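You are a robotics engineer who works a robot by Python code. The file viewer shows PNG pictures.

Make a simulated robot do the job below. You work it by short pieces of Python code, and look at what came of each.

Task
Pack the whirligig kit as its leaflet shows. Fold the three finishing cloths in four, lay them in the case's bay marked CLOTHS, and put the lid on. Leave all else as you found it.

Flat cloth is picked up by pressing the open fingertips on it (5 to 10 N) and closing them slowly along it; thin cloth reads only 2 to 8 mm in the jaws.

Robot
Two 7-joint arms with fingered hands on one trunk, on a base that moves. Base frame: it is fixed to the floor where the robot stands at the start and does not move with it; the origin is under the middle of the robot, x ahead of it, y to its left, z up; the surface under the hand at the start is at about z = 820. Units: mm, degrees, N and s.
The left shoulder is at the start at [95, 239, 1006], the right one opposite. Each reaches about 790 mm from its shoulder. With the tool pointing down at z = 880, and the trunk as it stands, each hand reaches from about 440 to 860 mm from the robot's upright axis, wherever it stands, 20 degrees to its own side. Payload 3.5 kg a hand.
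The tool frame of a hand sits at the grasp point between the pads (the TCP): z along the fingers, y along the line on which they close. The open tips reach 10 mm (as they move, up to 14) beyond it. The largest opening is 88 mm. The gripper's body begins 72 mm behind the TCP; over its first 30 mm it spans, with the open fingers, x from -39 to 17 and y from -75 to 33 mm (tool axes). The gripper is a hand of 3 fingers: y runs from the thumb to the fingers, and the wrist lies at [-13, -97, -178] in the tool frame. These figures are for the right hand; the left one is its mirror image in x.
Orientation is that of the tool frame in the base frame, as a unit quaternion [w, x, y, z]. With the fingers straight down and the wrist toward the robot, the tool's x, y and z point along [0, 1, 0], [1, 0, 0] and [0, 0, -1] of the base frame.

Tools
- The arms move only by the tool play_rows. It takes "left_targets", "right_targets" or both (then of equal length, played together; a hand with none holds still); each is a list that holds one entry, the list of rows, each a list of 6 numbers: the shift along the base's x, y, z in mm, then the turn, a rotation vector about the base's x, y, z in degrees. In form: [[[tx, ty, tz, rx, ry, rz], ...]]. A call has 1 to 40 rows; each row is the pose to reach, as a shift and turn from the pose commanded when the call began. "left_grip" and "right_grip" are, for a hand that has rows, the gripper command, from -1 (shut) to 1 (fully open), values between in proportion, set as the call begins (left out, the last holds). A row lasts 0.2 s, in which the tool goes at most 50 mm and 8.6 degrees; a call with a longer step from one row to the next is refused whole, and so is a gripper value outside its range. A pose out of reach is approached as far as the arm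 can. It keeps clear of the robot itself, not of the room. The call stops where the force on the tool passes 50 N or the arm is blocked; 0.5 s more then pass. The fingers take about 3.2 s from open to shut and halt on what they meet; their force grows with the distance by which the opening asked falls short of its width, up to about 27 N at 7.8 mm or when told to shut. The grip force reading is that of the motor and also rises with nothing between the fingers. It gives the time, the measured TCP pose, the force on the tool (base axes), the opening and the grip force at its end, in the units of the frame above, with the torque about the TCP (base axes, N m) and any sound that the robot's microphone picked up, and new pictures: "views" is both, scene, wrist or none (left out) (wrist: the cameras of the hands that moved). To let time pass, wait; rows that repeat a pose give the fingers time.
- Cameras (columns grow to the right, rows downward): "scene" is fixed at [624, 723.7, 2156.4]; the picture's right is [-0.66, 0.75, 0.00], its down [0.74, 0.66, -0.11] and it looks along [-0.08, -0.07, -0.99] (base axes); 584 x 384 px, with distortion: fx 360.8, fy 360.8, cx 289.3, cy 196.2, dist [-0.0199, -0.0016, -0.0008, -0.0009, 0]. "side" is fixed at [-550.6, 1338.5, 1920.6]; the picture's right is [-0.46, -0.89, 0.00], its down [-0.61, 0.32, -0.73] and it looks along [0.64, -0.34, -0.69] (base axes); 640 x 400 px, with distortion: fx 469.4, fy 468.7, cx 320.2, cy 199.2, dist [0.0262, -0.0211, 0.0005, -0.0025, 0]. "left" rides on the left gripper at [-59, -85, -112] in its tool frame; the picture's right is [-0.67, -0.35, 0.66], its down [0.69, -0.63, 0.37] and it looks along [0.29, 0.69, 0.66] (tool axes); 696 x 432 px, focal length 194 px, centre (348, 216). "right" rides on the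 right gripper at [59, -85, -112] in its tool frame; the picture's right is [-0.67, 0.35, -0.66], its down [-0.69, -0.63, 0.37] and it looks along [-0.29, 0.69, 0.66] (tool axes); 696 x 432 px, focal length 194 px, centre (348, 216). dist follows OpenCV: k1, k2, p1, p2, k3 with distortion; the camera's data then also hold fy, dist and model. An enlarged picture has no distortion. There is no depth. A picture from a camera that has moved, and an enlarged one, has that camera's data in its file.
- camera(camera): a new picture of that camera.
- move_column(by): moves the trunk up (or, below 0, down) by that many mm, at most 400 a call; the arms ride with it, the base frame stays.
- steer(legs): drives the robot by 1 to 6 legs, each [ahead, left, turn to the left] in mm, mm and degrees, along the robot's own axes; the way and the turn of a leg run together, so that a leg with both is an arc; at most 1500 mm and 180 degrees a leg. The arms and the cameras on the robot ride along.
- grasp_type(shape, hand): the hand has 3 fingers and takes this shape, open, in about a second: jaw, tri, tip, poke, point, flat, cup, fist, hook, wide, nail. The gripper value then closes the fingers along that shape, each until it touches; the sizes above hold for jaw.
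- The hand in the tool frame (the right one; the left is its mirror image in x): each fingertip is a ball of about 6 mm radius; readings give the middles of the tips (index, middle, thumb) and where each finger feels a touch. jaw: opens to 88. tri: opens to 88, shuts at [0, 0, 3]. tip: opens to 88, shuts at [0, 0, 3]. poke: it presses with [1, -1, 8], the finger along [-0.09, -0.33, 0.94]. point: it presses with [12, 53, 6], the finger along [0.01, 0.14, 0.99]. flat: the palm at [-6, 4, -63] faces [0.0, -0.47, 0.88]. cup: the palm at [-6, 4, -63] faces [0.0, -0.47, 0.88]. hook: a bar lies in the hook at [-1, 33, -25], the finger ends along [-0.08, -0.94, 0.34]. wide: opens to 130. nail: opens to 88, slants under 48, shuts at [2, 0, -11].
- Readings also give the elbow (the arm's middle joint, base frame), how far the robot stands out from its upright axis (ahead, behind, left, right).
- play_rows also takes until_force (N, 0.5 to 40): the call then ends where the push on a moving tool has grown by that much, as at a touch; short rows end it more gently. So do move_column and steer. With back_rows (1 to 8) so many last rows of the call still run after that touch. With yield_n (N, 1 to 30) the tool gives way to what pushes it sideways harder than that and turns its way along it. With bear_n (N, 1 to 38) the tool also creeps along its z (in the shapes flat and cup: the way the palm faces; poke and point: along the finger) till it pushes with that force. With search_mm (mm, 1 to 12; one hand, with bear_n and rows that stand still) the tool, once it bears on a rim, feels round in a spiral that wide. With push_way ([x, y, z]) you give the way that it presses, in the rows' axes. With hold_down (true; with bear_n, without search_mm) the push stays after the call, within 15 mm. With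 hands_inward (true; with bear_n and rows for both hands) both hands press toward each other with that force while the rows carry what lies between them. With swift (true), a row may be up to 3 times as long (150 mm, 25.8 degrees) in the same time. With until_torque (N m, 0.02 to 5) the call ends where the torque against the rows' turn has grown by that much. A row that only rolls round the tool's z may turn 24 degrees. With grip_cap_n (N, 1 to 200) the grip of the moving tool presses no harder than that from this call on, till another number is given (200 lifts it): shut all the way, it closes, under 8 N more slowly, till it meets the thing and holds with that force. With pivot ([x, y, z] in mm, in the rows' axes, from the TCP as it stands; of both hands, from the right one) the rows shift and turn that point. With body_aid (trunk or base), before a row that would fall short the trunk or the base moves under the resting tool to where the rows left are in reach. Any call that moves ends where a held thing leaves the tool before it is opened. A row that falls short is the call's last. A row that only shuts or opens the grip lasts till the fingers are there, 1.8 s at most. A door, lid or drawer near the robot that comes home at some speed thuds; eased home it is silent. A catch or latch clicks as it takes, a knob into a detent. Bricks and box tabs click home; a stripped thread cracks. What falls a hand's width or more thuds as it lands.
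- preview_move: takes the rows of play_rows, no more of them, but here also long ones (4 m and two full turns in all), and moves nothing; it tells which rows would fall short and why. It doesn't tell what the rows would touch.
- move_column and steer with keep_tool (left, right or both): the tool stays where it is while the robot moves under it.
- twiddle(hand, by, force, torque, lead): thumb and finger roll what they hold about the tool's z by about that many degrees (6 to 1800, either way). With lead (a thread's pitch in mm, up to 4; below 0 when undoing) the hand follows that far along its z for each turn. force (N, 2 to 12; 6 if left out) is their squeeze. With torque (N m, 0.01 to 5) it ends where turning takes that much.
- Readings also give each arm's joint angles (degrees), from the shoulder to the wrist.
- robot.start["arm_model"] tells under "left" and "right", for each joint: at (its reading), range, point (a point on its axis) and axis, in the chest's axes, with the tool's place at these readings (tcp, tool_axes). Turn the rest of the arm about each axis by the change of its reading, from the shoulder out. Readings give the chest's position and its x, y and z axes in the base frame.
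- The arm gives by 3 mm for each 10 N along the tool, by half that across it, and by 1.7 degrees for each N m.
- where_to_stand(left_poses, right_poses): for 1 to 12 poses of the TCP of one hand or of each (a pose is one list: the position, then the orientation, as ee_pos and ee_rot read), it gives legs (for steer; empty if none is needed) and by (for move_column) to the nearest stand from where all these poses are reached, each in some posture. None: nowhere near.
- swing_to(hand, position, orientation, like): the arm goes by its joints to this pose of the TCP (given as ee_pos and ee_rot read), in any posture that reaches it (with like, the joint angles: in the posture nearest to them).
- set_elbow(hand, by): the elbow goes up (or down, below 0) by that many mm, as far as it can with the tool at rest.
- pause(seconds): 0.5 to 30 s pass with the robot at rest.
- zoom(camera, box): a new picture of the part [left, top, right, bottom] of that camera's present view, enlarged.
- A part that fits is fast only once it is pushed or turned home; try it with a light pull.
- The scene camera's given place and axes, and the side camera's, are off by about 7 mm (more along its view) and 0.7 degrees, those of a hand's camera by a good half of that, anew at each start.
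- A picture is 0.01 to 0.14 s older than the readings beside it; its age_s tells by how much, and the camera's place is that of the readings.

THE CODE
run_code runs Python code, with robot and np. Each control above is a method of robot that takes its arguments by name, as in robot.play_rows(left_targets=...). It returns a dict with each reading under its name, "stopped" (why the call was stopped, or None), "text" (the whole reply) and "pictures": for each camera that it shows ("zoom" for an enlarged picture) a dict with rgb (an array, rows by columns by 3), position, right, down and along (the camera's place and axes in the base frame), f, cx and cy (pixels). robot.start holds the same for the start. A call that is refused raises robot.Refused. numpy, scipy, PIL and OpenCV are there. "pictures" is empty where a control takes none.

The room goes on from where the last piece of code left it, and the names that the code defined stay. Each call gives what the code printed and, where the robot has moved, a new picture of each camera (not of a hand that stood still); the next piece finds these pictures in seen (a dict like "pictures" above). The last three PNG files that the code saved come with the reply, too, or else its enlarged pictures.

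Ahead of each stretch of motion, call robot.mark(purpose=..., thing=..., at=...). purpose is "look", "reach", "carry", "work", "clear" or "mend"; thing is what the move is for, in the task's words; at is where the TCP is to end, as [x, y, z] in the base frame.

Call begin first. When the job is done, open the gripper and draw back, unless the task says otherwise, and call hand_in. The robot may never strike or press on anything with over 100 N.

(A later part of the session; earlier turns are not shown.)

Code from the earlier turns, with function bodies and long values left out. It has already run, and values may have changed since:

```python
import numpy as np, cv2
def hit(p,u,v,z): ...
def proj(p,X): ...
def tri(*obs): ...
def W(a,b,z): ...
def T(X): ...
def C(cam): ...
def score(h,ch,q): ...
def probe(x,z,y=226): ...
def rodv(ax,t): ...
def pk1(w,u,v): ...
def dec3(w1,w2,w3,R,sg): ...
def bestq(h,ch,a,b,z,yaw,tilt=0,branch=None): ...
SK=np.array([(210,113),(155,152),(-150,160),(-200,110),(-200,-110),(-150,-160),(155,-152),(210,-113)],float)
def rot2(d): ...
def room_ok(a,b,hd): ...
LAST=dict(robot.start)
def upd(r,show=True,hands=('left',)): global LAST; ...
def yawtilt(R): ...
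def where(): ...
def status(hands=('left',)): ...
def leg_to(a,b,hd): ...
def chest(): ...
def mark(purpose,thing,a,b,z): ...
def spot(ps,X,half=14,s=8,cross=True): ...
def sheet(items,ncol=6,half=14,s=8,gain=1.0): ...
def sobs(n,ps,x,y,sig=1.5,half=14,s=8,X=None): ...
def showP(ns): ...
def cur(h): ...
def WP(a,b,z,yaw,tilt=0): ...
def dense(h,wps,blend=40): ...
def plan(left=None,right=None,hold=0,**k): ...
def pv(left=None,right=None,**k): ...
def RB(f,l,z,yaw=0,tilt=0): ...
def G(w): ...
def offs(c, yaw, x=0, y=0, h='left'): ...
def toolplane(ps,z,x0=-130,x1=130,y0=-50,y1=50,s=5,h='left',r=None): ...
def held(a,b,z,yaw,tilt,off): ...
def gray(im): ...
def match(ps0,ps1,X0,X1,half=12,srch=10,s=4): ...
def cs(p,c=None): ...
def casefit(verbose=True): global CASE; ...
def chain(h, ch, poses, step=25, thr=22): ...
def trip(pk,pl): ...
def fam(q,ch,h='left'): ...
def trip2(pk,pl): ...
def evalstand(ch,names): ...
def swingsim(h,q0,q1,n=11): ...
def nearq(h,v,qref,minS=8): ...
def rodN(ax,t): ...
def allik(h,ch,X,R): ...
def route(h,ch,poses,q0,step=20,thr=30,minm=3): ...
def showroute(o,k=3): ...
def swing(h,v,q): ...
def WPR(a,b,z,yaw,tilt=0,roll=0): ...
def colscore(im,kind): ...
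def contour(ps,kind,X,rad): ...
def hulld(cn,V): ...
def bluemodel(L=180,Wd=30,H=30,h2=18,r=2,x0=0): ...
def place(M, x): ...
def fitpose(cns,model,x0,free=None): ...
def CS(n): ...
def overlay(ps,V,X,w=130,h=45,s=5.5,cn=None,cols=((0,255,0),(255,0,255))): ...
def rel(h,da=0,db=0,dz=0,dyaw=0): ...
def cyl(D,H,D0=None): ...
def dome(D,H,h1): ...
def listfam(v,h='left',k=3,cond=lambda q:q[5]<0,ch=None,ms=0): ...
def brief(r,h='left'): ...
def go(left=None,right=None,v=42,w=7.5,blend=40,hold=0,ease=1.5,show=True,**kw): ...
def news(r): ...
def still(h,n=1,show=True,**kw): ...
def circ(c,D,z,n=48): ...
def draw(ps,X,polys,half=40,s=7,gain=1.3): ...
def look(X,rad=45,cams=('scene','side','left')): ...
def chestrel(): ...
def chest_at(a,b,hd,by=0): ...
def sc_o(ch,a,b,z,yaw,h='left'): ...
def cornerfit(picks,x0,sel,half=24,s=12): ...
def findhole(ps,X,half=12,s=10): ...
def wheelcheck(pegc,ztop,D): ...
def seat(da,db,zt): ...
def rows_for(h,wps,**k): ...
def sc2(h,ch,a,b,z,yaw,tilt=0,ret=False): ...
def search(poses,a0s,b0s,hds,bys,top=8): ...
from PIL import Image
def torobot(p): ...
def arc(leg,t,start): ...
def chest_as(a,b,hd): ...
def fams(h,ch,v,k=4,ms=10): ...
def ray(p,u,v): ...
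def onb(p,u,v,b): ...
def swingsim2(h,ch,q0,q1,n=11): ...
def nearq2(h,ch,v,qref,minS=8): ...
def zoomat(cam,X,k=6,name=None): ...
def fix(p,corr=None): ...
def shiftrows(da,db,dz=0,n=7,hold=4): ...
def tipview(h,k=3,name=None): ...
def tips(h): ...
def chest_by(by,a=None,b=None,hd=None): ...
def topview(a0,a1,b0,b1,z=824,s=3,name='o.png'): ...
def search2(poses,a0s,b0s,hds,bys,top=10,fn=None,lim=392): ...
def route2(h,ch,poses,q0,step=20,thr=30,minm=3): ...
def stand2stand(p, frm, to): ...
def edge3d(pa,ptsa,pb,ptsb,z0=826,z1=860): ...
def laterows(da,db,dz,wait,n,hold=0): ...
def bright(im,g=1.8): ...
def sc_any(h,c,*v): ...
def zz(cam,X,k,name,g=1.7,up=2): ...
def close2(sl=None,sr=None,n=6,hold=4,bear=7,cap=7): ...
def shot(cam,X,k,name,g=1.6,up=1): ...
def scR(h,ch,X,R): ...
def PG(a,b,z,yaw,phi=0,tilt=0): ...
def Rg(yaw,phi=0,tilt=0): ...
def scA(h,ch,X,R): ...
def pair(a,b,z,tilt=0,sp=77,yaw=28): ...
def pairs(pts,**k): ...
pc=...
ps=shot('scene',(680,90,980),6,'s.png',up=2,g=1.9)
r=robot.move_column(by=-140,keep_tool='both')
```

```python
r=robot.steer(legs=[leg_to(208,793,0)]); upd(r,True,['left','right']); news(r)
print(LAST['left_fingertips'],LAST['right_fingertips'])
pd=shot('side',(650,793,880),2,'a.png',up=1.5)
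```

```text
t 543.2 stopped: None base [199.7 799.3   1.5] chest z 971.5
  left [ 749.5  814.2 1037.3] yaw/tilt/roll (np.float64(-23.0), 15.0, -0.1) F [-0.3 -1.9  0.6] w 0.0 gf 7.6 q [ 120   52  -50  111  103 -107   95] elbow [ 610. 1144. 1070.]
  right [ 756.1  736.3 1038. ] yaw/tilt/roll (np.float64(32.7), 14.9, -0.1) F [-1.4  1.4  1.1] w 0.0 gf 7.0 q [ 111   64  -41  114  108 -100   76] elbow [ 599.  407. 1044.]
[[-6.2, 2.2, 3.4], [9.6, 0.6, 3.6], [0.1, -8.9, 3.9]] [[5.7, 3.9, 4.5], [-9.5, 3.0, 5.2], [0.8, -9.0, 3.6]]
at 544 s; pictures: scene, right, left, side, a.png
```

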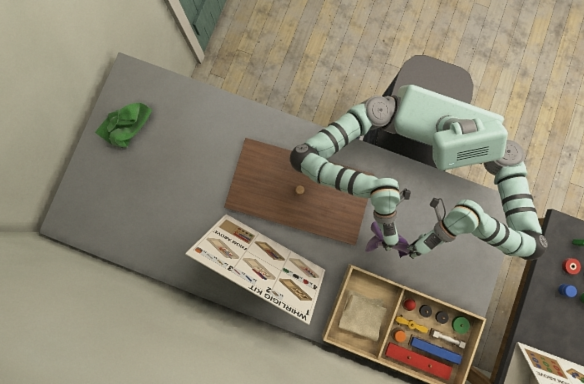

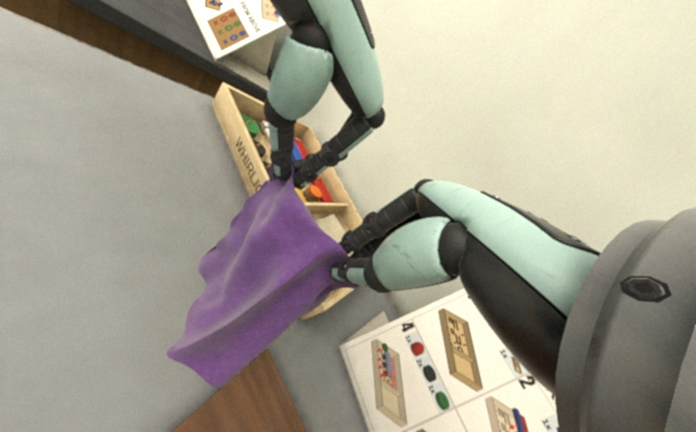

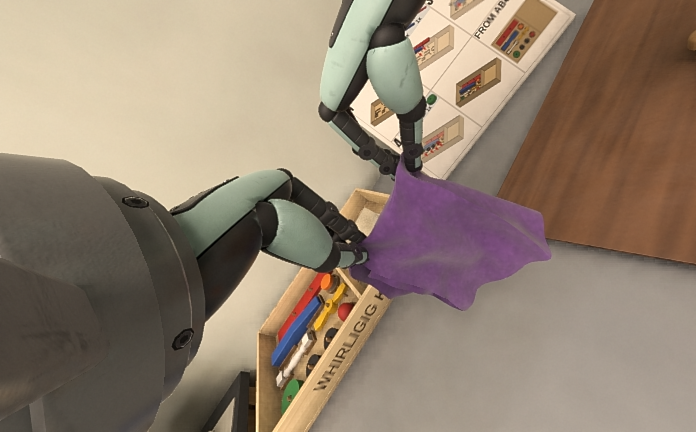

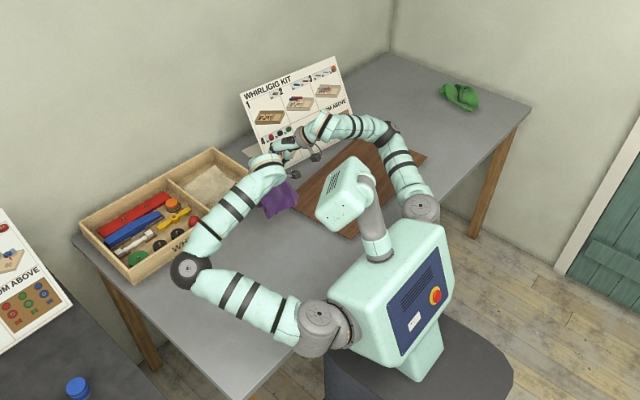

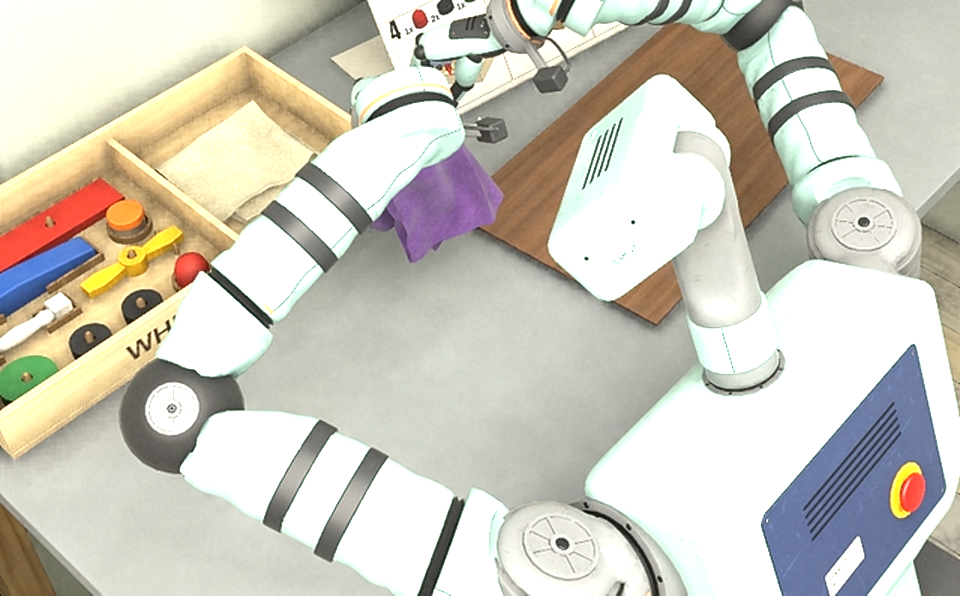

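```python
L1,R1=pairs([(900,790,1058,28),(1060,790,1020,44)])
r=pv(L1,R1,v=26)
ch=chest()
for v in [(1060,1020,44),(1078,970,44)]: print(scA('left',ch,(v[0],828,v[1]),Rg(-28,0,v[2])),scA('right',ch,(v[0],752,v[1]),Rg(28,0,v[2])))
if 'every row' in r['text']:
    mark('carry','purple finishing cloth',1060,790,1020)
    go(L1,R1,v=26,hold=1)
    print(LAST['left_fingertips'],LAST['right_fingertips'])
    pa=shot('side',(1050,790,930),4,'a.png',up=1.5);pc=shot('left',(1050,790,930),1.5,'c.png',up=1.5);ps=shot('scene',(1050,790,930),5,'s.png',up=1.8)
```

```text
14 rows: every row is in reach
(26, array([124.,  36., -88.,  43.,  97., -16.,  19.]), array([ 638., 1055., 1052.])) (38, array([124.,  44., -91.,  50.,  88., -15.,  29.]), array([ 642.,  516., 1059.]))
(13, array([119.,  30., -89.,  33., 117., -11.,  -5.]), array([ 645., 1033., 1020.])) (28, array([119.,  40., -91.,  44.,  97.,  -9.,  16.]), array([ 652.,  532., 1028.]))
t 548.5 stopped: None base [199.8 799.1   1.5] chest z 971.4
  left [1060.4  829.7 1020.7] yaw/tilt/roll (np.float64(-28.3), 44.0, 0.1) F [ 0.9 -0.2  0.1] w 0.0 gf 6.9 q [109  29 -38  44  67 -37  14] elbow [ 646. 1048.  987.]
  right [1060.7  753.  1020.6] yaw/tilt/roll (np.float64(28.0), 43.9, -0.1) F [-1.1 -0.  -1.4] w 0.0 gf 7.2 q [105  35 -36  52  65 -40  18] elbow [654. 530. 975.]
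[[-6.2, 2.2, 3.4], [9.6, 0.6, 3.6], [0.1, -8.9, 3.9]] [[5.7, 3.9, 4.5], [-9.5, 3.0, 5.2], [0.8, -9.0, 3.6]]
at 549 s; pictures: scene, right, left, side, a.png, c.png, s.png
```

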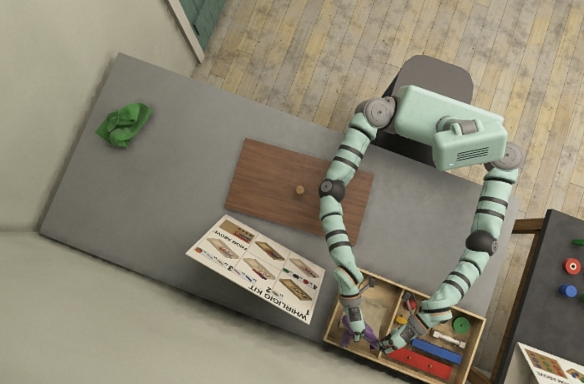

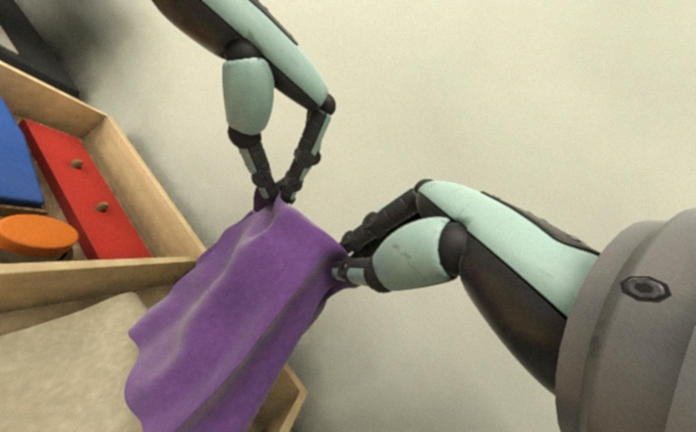

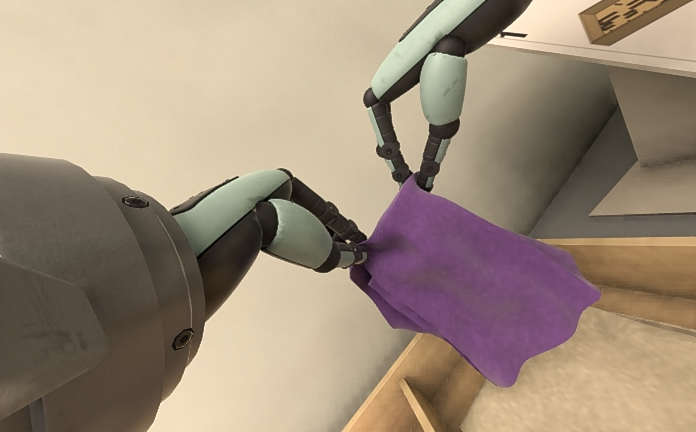

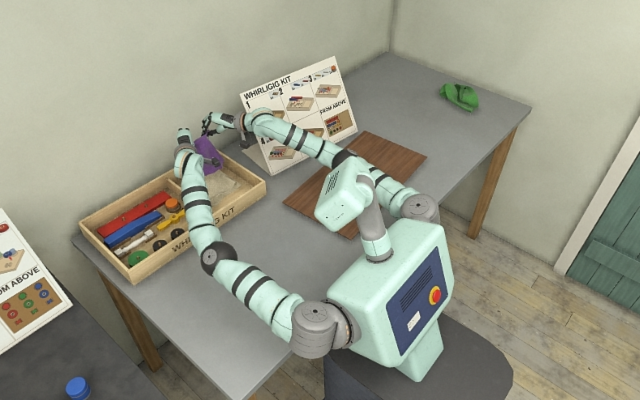

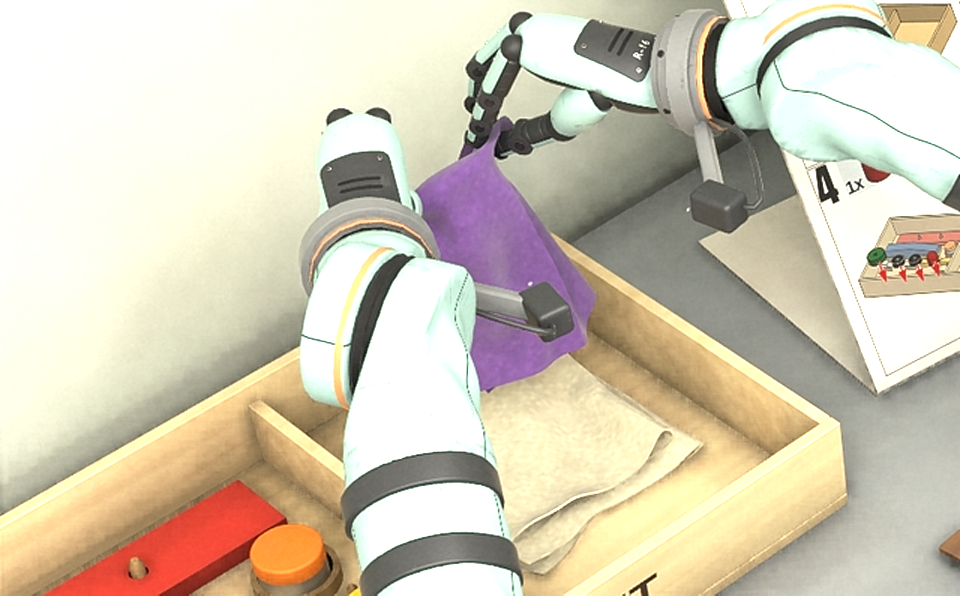

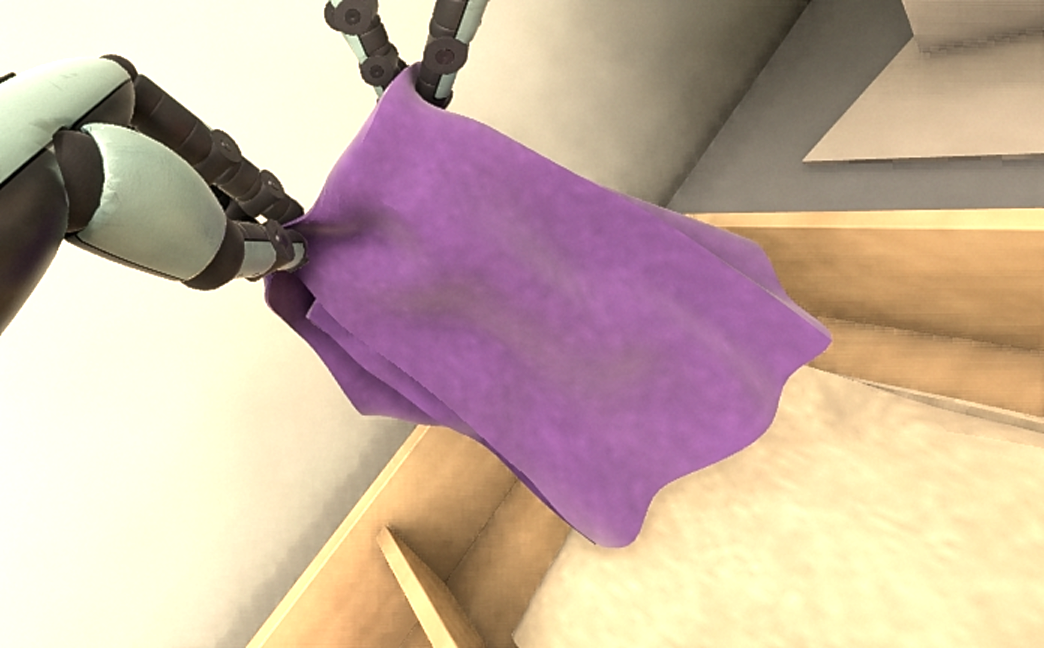

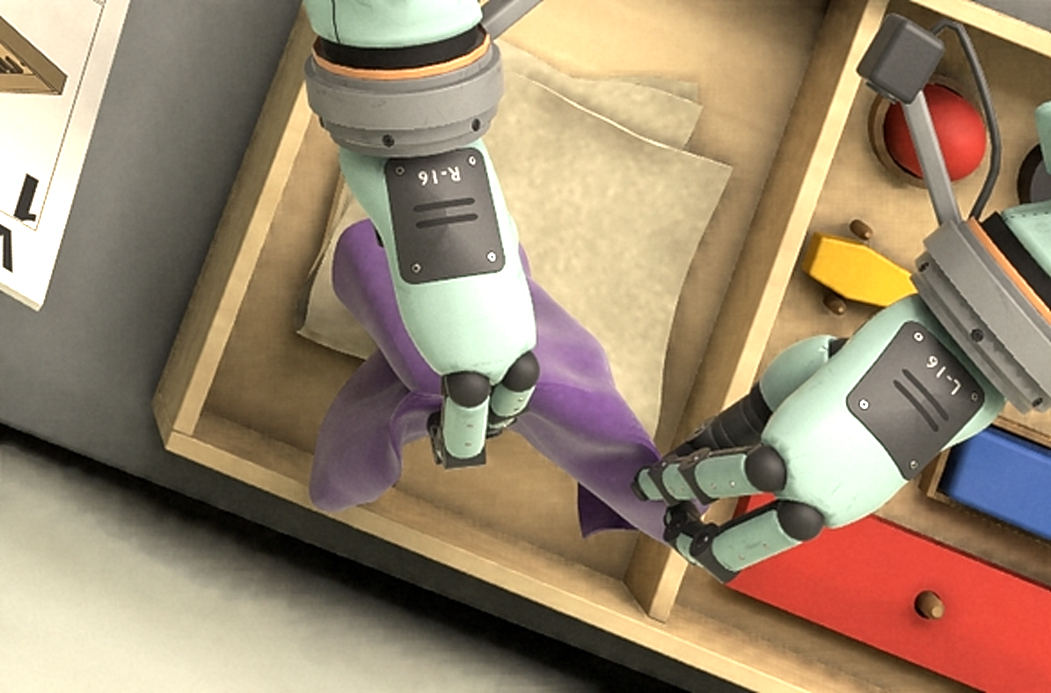

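```python
pr=fix(C('right'))
for nm,obs in (('pleat tip',[(pc,830/1.5,340/1.5),(pa,585/1.5,347/1.5)]),('near-right',[(pc,760/1.5,245/1.5),(pa,594/1.5,298/1.5)]),('near-left',[(pc,615/1.5,547/1.5),(pr,129,333)]),('far-left',[(pc,362/1.5,413/1.5),(ps,582/1.8,537/1.8)])):
    X,e=tri(*obs); print(nm,T(X),e,'scene px',(np.array(proj(ps,X))*1.8).round())
for z in (900,920,940,960): print(z,'tube tip',T(hit(ps,320/1.8,505/1.8,z)),np.array(proj(pr,hit(ps,320/1.8,505/1.8,z))).round(),(np.array(proj(pa,hit(ps,320/1.8,505/1.8,z)))*1.5).round())
Image.fromarray(bright(cv2.resize(pr['rgb'],None,fx=1.5,fy=1.5),1.6)).save('b.png')
```

```text
pleat tip [1010.6  751.1  894. ] [0.5, 0.5] scene px [440. 188.]
near-right [1025.9  729.5  907.7] [0.0, 0.0] scene px [380. 213.]
near-left [1053.7  825.9  861.5] [1.6, 1.6] scene px [566. 344.]
far-left [1109.6  846.5  924.1] [9.5, 9.5] scene px [605. 552.]
900 tube tip [1137.4  746.6  900. ] [283. 333.] [449. 242.]
920 tube tip [1132.7  741.9  920. ] [297. 325.] [454. 214.]
940 tube tip [1128.1  737.1  940. ] [311. 317.] [460. 186.]
960 tube tip [1123.5  732.4  960. ] [327. 309.] [466. 157.]
at 549 s; pictures: b.png
```

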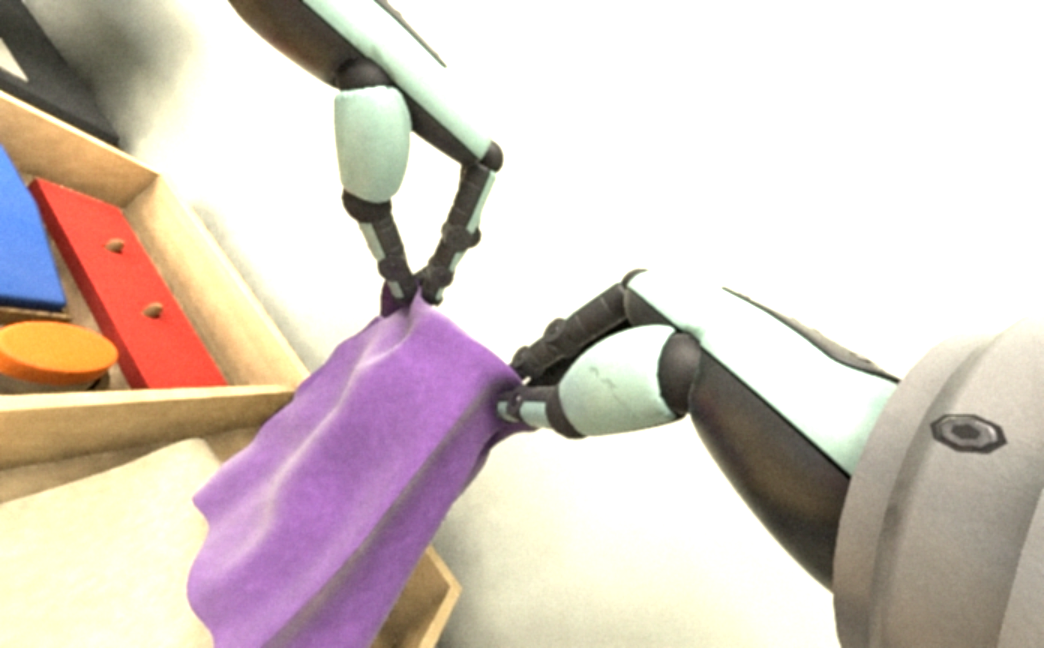

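```python
pa=shot('side',(420,-330,740),6,'a.png',up=1.5,g=1.9); pa2=shot('side',(420,800,760),4,'a2.png',up=1.5,g=1.9); pa3=shot('side',(1000,1280,740),5,'a3.png',up=1.5,g=1.9)
print(T(fix(pa)['position']))
for a0,by in ((200,0),(200,-40),(230,0),(250,0),(270,0),(250,-30)):
    c2=chest_by(by,a0,795,0.5); print(a0,by,T(c2[0]).round(),[(v,(scA('left',c2,(v[0],828,v[1]),Rg(-28,0,v[2])) or [None])[0]) for v in [(1060,862,30),(1070,862,20),(1075,860,10)]])
```

```text
[ -28.  1444.9 1918.9]
200 0 [291. 795. 971.] [((1060, 862, 30), 23), ((1070, 862, 20), None), ((1075, 860, 10), None)]
200 -40 [311. 795. 923.] [((1060, 862, 30), 40), ((1070, 862, 20), -2), ((1075, 860, 10), None)]
230 0 [321. 795. 971.] [((1060, 862, 30), 49), ((1070, 862, 20), 22), ((1075, 860, 10), None)]
250 0 [341. 795. 971.] [((1060, 862, 30), 57), ((1070, 862, 20), 41), ((1075, 860, 10), 5)]
270 0 [361. 795. 971.] [((1060, 862, 30), 57), ((1070, 862, 20), 56), ((1075, 860, 10), 31)]
250 -30 [356. 795. 935.] [((1060, 862, 30), 50), ((1070, 862, 20), 50), ((1075, 860, 10), 21)]
at 549 s; pictures: a.png, a2.png, a3.png
```

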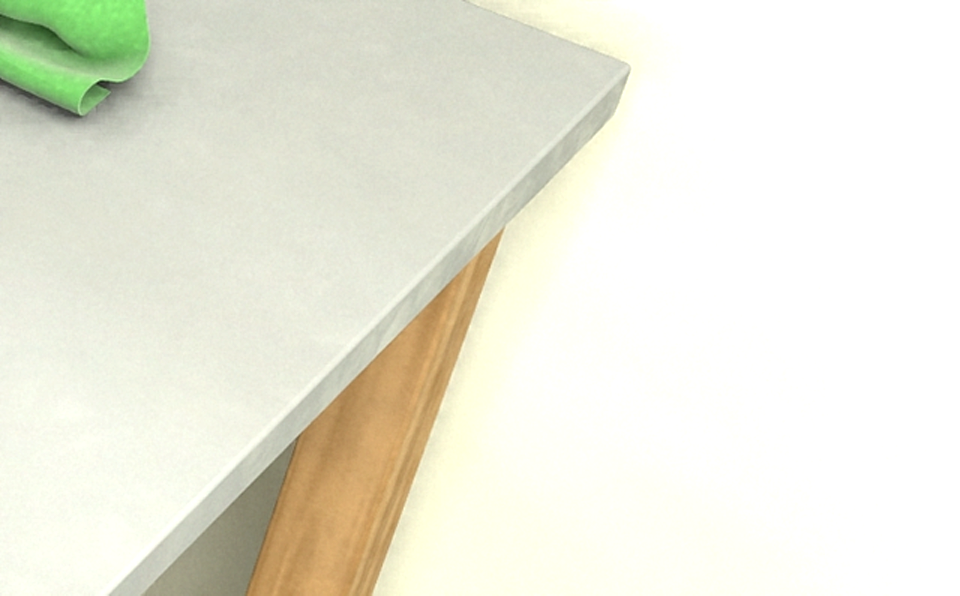

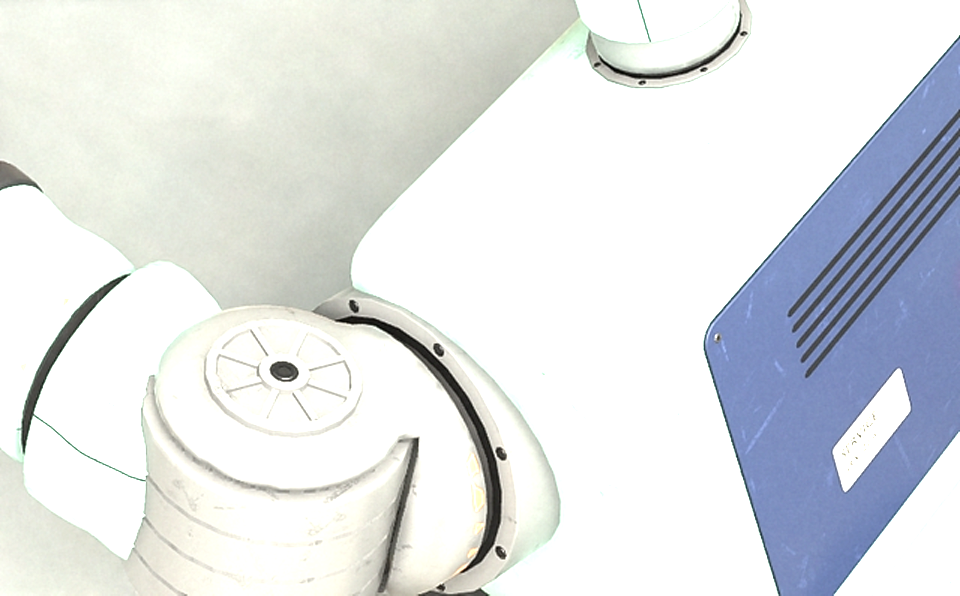

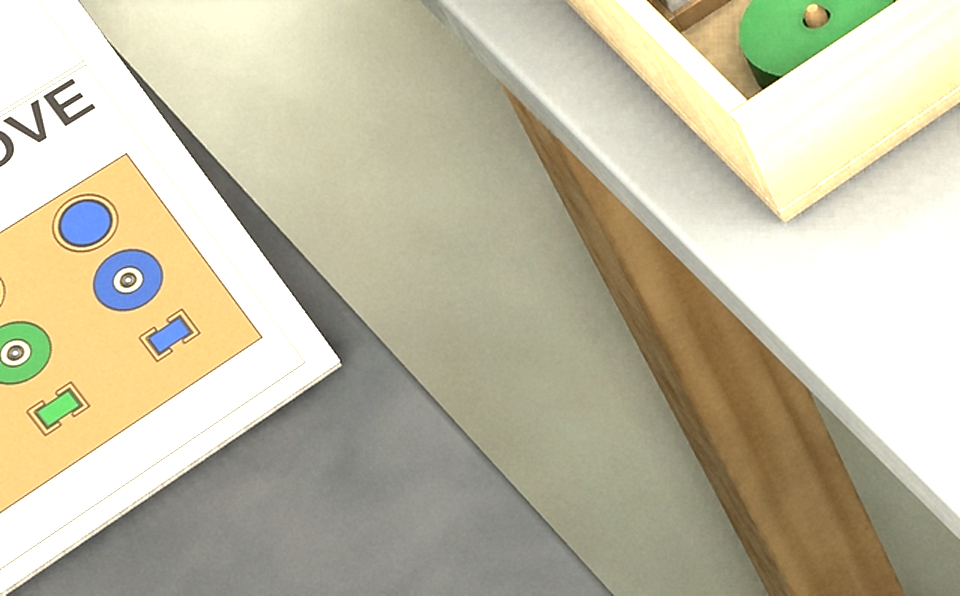

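```python
pa=shot('side',(120,800,720),3,'a.png',up=1.6,g=1.3); ps=shot('scene',(150,800,720),3,'s.png',up=1.8,g=1.3)
cp,cR=chest(); print(T(cp),np.degrees(np.arccos(cR[2,2])))
for z in (650,700,750):
    P_=[W(*(np.array([199.8,799.1])+rot2(1.5)@k),float(z)) for k in SK]
    print(z,'side',[(np.array(proj(pa,X))*1.6).round().astype(int).tolist() for X in P_])
```

```text
[291.2 800.7 971.4] 22.60603252877397
650 side [[-18, 391], [13, 493], [455, 861], [586, 848], [770, 538], [729, 425], [299, 158], [198, 151]]
700 side [[-16, 349], [15, 453], [470, 827], [605, 814], [792, 498], [750, 384], [308, 114], [204, 107]]
750 side [[-15, 305], [17, 410], [487, 790], [626, 777], [816, 456], [771, 340], [317, 68], [210, 61]]
at 549 s; pictures: a.png, s.png
```

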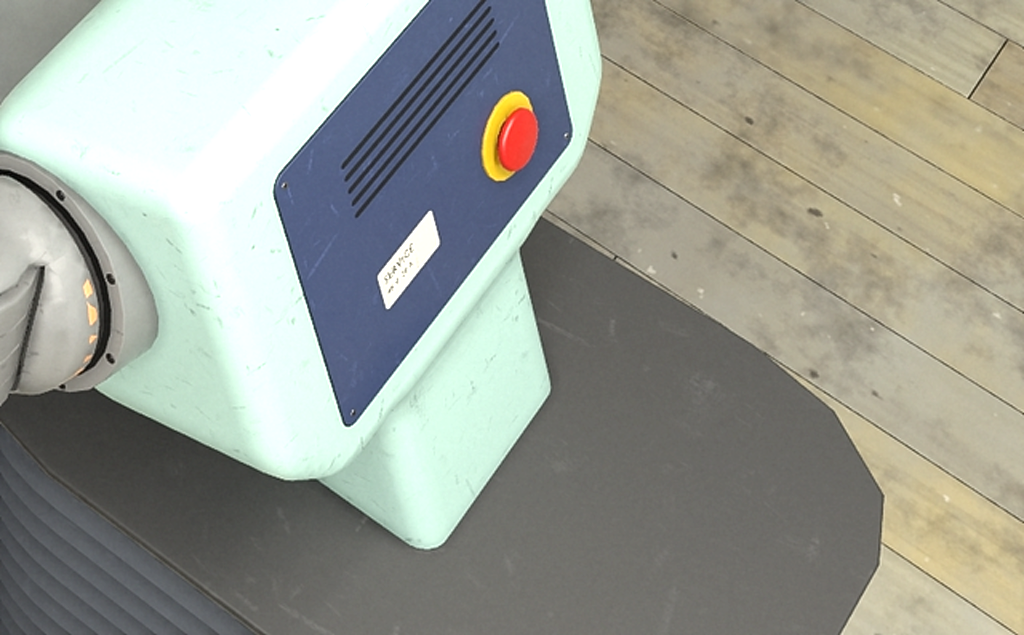

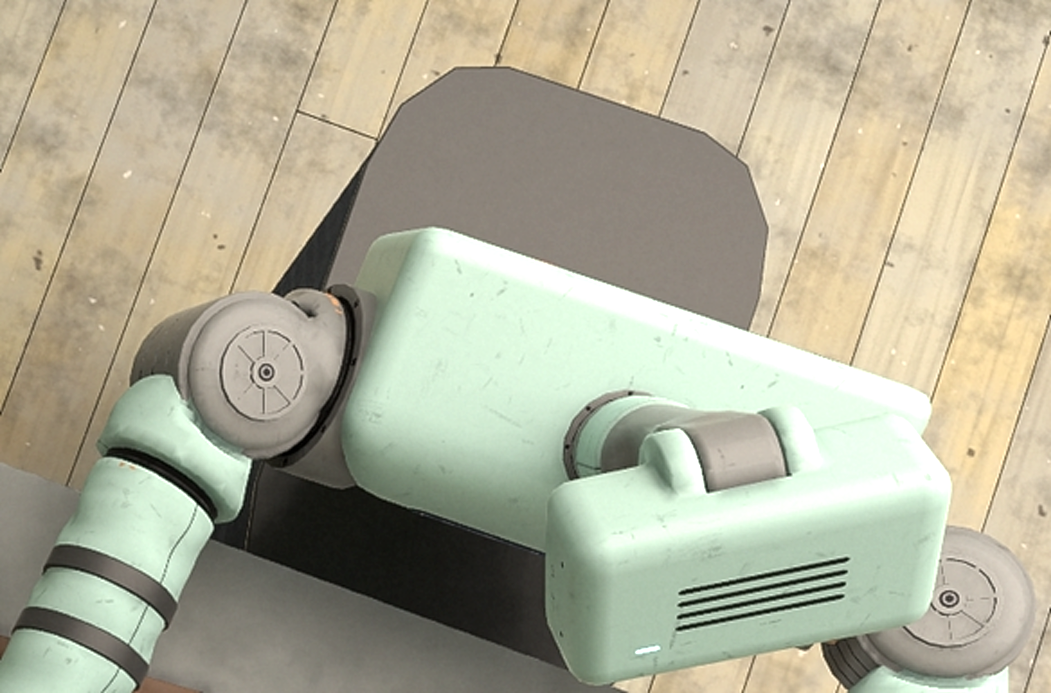

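```python
for nm,ua,us in (('skirt1',(884,496),(455,68)),('skirt2',(880,563),(510,68)),('skirt3',(832,408),(402,103))):
    X,e=tri((pa,ua[0]/1.6,ua[1]/1.6),(ps,us[0]/1.8,us[1]/1.8)); print(nm,T(X),e)
for z in (650,680,710): print(z,'front skirt',T(hit(ps,262/1.8,470/1.8,z)),T(hit(ps,350/1.8,487/1.8,z)),T(hit(ps,248/1.8,548/1.8,z)))
for z in (950,1000,1040): print(z,'chest front top',T(hit(ps,420/1.8,510/1.8,z)))
print(LAST['stands out'])
```

```text
skirt1 [-35.4 675.2 741.7] [0.0, 0.0]
skirt2 [-49.7 714.5 744.6] [0.7, 0.7]
skirt3 [  8.6 646.  743.6] [1.0, 1.0]
650 front skirt [289.3 653.2 650. ] [277.2 724.8 650. ] [354.5 664.1 650. ]
680 front skirt [300.3 649.2 680. ] [288.4 719.4 680. ] [364.2 659.8 680. ]
710 front skirt [311.2 645.1 710. ] [299.6 713.9 710. ] [373.9 655.5 710. ]
950 chest front top [387.6 717.7 950. ]
1000 chest front top [ 406.4  706.6 1000. ]
1040 chest front top [ 421.4  697.8 1040. ]
[880.0, 260.0, 320.0, 360.0]
at 549 s; pictures: none, as the robot has not moved
```

```python
L1,R1=pairs([(1000,790,1055,36),(860,790,1055,20),(745,790,1015,8)])
r=pv(L1,R1,v=30)
if 'every row' in r['text']:
    mark('carry','purple finishing cloth',790,790,1015)
    go(L1,R1,v=30,show=False)
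    r=robot.steer(legs=[leg_to(246,795,0.3)]); upd(r,True,['left','right']); news(r)
    print(LAST['left_fingertips'],LAST['right_fingertips'])
    pa=shot('side',(800,790,930),4,'a.png',up=1.5);pc=shot('left',(790,790,930),1.5,'c.png',up=1.5);ps=shot('scene',(850,790,930),4,'s.png',up=1.8)
```

```text
13 rows: every row is in reach
t 554.8 stopped: None base [246.6 795.4   0.1] chest z 971.8
  left [ 791.4  812.7 1015. ] yaw/tilt/roll (np.float64(-29.1), 8.0, -0.0) F [-0.5  0.1 -2.7] w 0.0 gf 6.9 q [ 118   54  -49  110  110 -106   88] elbow [ 663. 1142. 1059.]
  right [ 789.7  735.8 1015.2] yaw/tilt/roll (np.float64(26.8), 8.0, 0.3) F [-0.1 -1.6 -0.9] w 0.0 gf 6.6 q [ 115   60  -46  114  112 -107   88] elbow [ 649.  414. 1054.]
[[-6.2, 2.2, 3.4], [9.6, 0.6, 3.6], [0.1, -8.9, 3.9]] [[5.7, 3.9, 4.5], [-9.5, 3.0, 5.2], [0.8, -9.0, 3.6]]
at 557 s; pictures: scene, right, left, side, a.png, c.png, s.png
```

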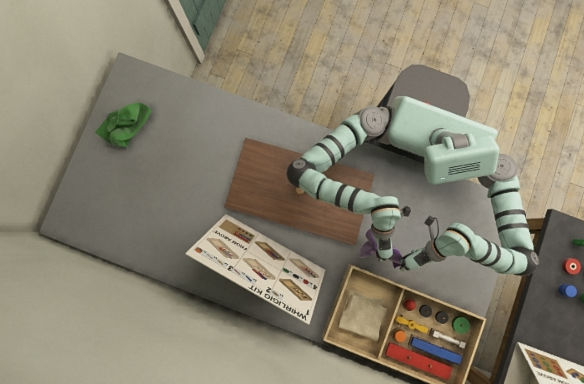

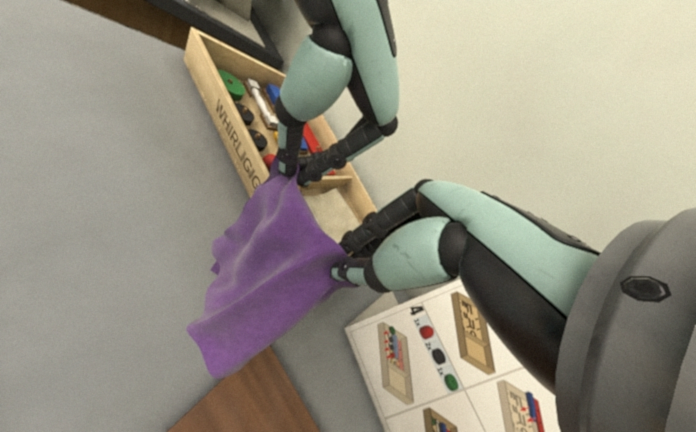

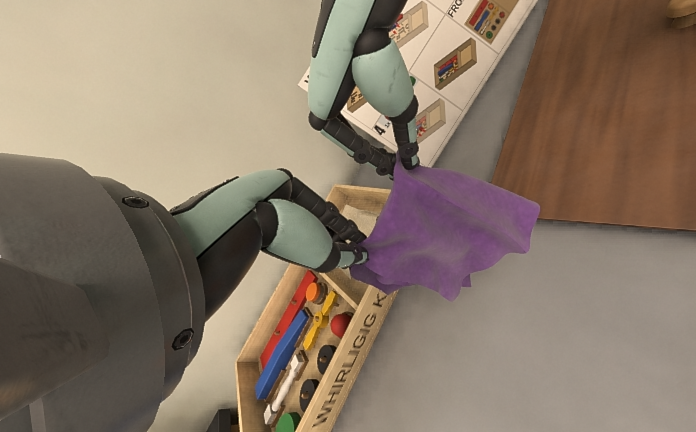

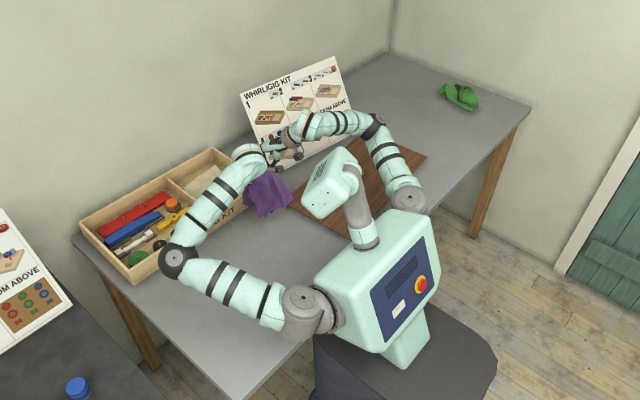

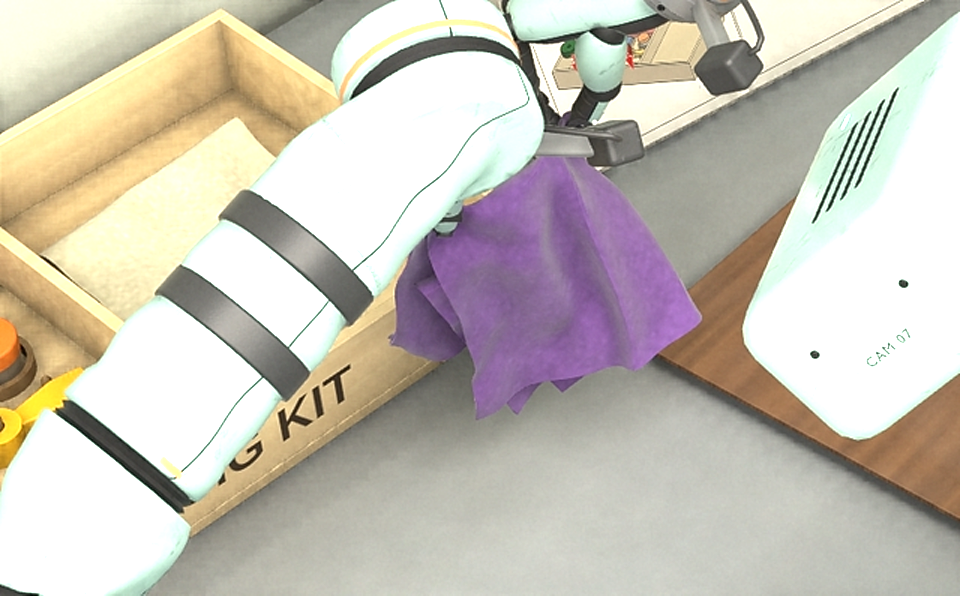

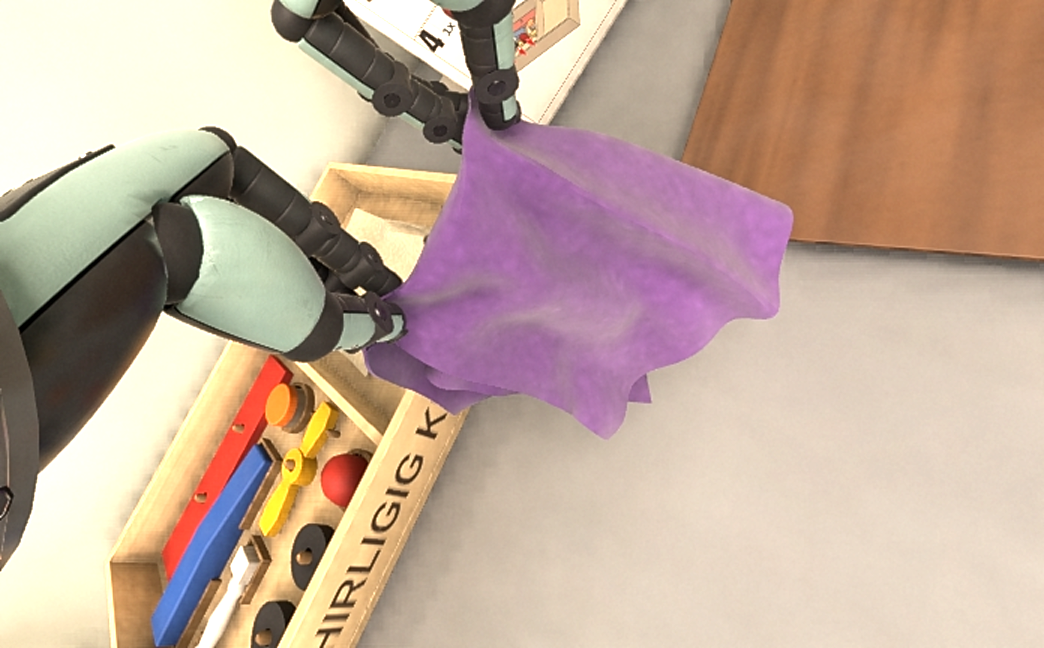

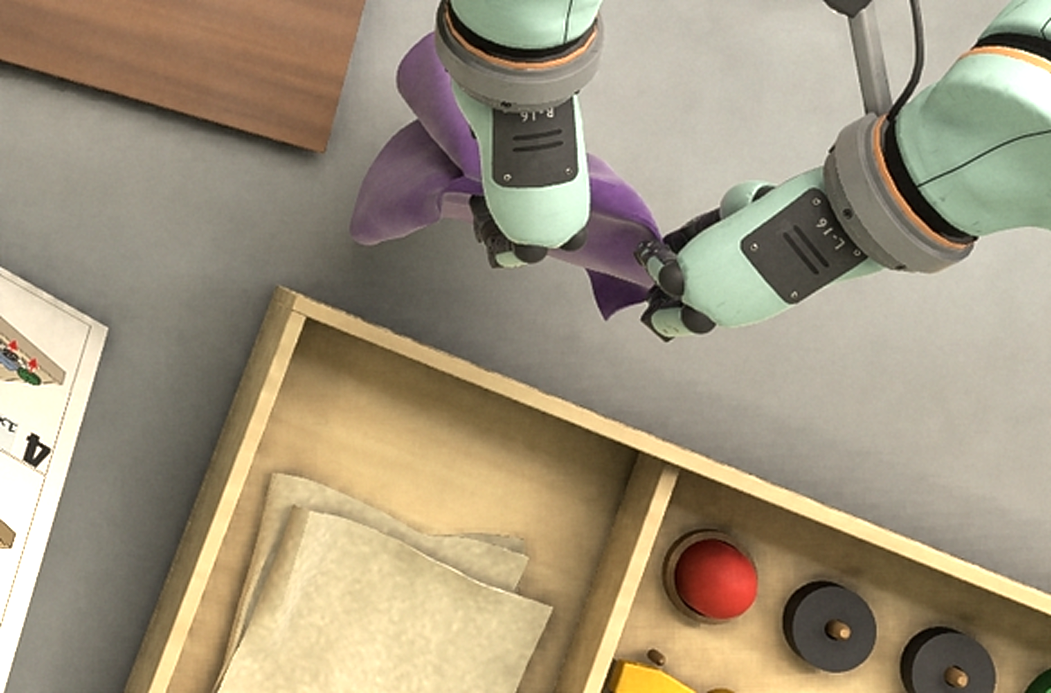

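```python
pr=fix(C('right'))
pa=shot('side',(775,800,920),6,'a.png',up=2,g=1.8); pc=shot('left',(775,810,920),3,'c.png',up=1.7,g=1.8); pb=shot('right',(775,790,900),3,'b.png',up=1.7,g=1.8)
```

```text
at 557 s; pictures: a.png, c.png, b.png
```

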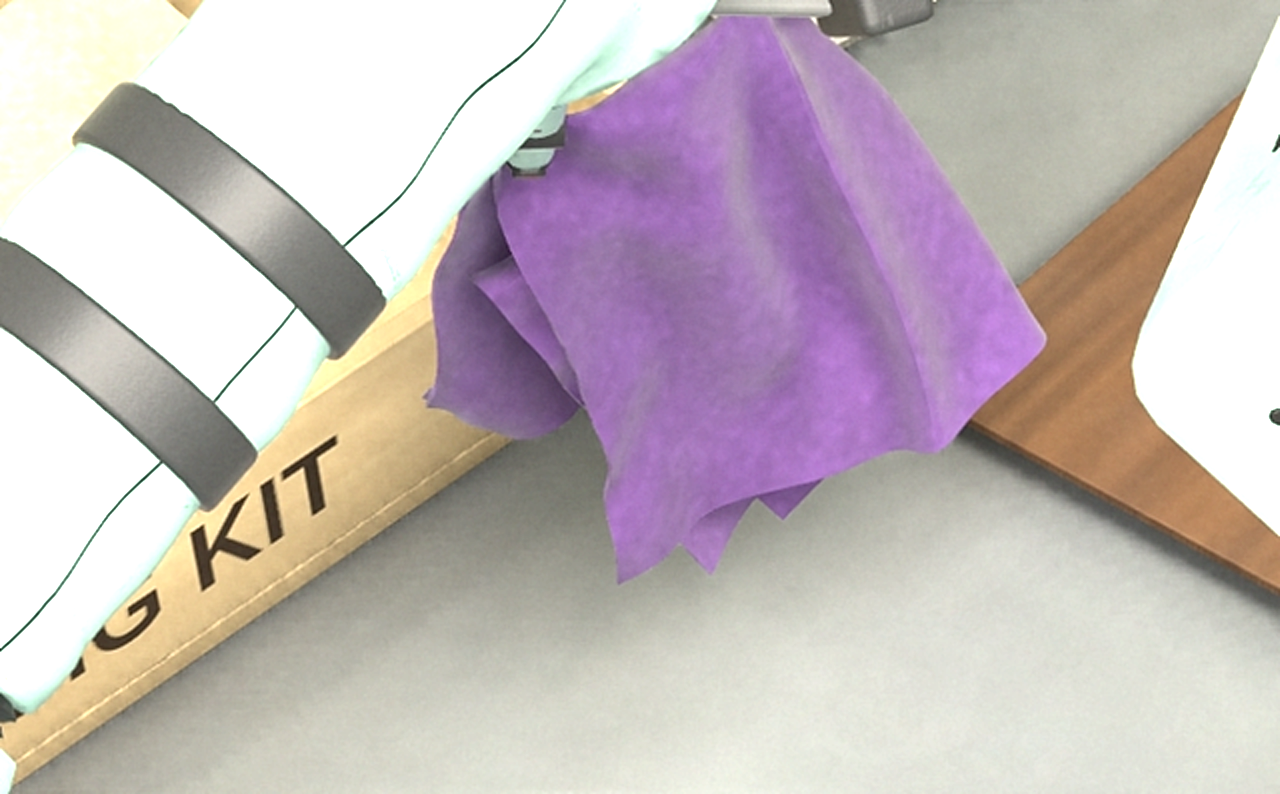

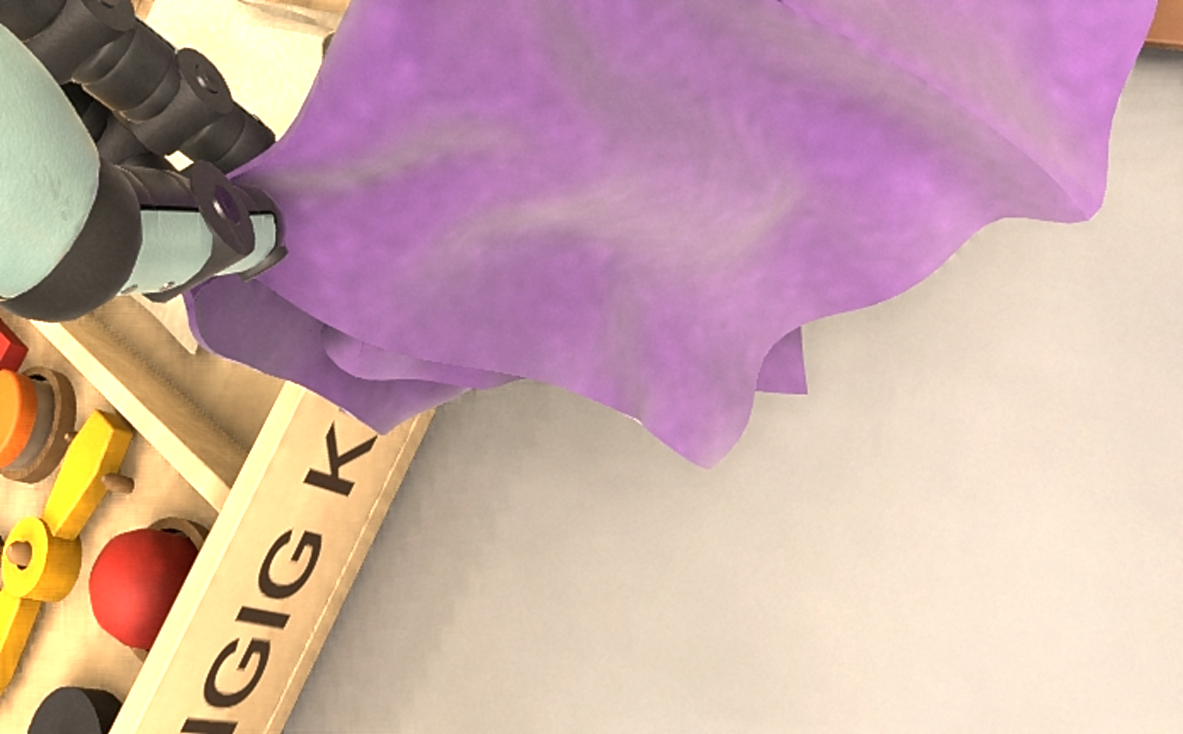

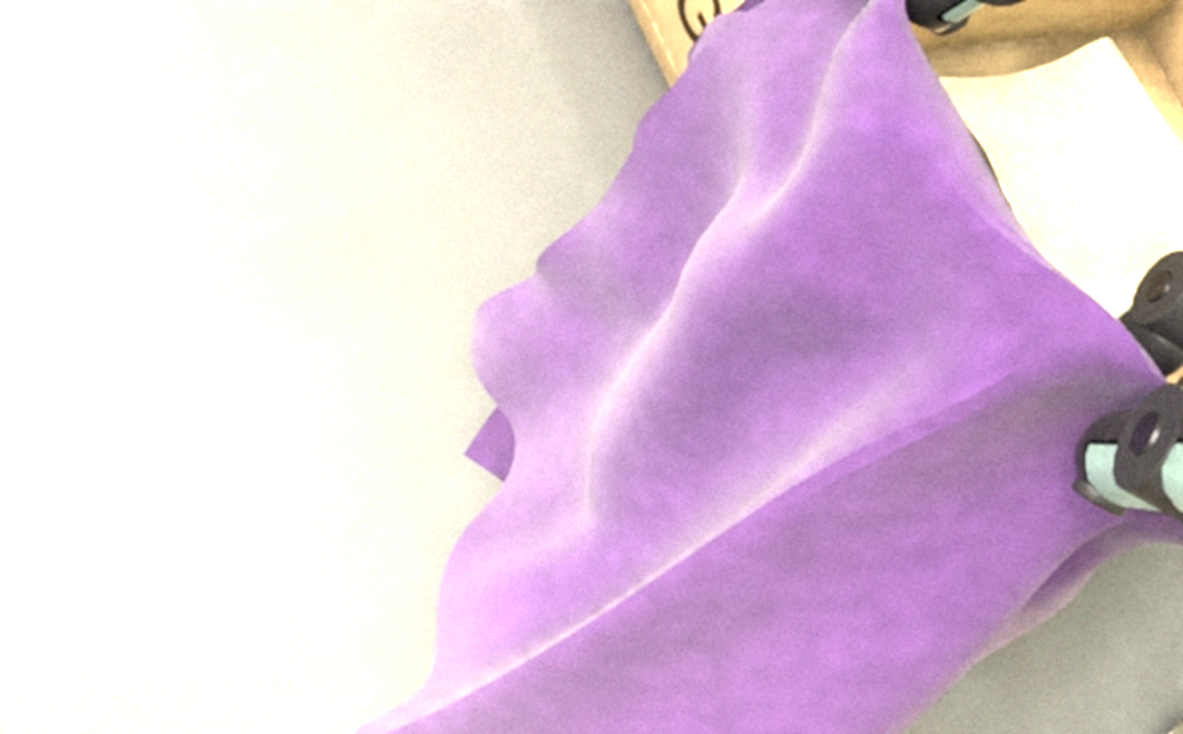

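```python
def t2(*o): 
    X,e=tri(*[(p,u/s,v/s) for p,u,v,s in o]); return T(X),e
print('outer near',t2((pa,619,583,2),(pc,706,467,1.7)))
print('inner A',t2((pa,711,574,2),(pc,807,393,1.7)),t2((pa,783,519,2),(pc,807,393,1.7)),t2((pb,465,455,1.7),(pc,807,393,1.7)))
print('inner fold',t2((pa,473,278,2),(pc,323,335,1.7)))
print('outer far',t2((pa,428,405,2),(pc,382,433,1.7)))
print('tube near',t2((pa,1046,342,2),(pc,1160,-30,1.7)),'pleat',t2((pa,936,452,2),(pc,1092,218,1.7)))
for nm,u in (('B',(783,519)),('A',(711,574))):
    o,d=ray(pa,u[0]/2,u[1]/2); print(nm,[T(o+d*(z-o[2])/d[2]).round().tolist() for z in (850,865,880)])
```

```text
outer near (array([771.1, 816.8, 867.8]), [0.1, 0.1])
inner A (array([762.9, 792.5, 857.6]), [0.4, 0.4]) (array([744.2, 791.4, 892.6]), [7.0, 7.0]) (array([766.4, 791.4, 847.7]), [0.4, 0.4])
inner fold (array([799.4, 827.8, 965.5]), [0.1, 0.1])
outer far (array([806.2, 842. , 927.7]), [0.2, 0.2])
tube near (array([721.1, 707.5, 907.6]), [0.7, 0.7]) pleat (array([719.7, 750.3, 899.9]), [0.4, 0.4])
B [[769.0, 761.0, 850.0], [758.0, 771.0, 865.0], [747.0, 781.0, 880.0]]
A [[769.0, 788.0, 850.0], [758.0, 797.0, 865.0], [747.0, 806.0, 880.0]]
at 557 s; pictures: none, as the robot has not moved
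```

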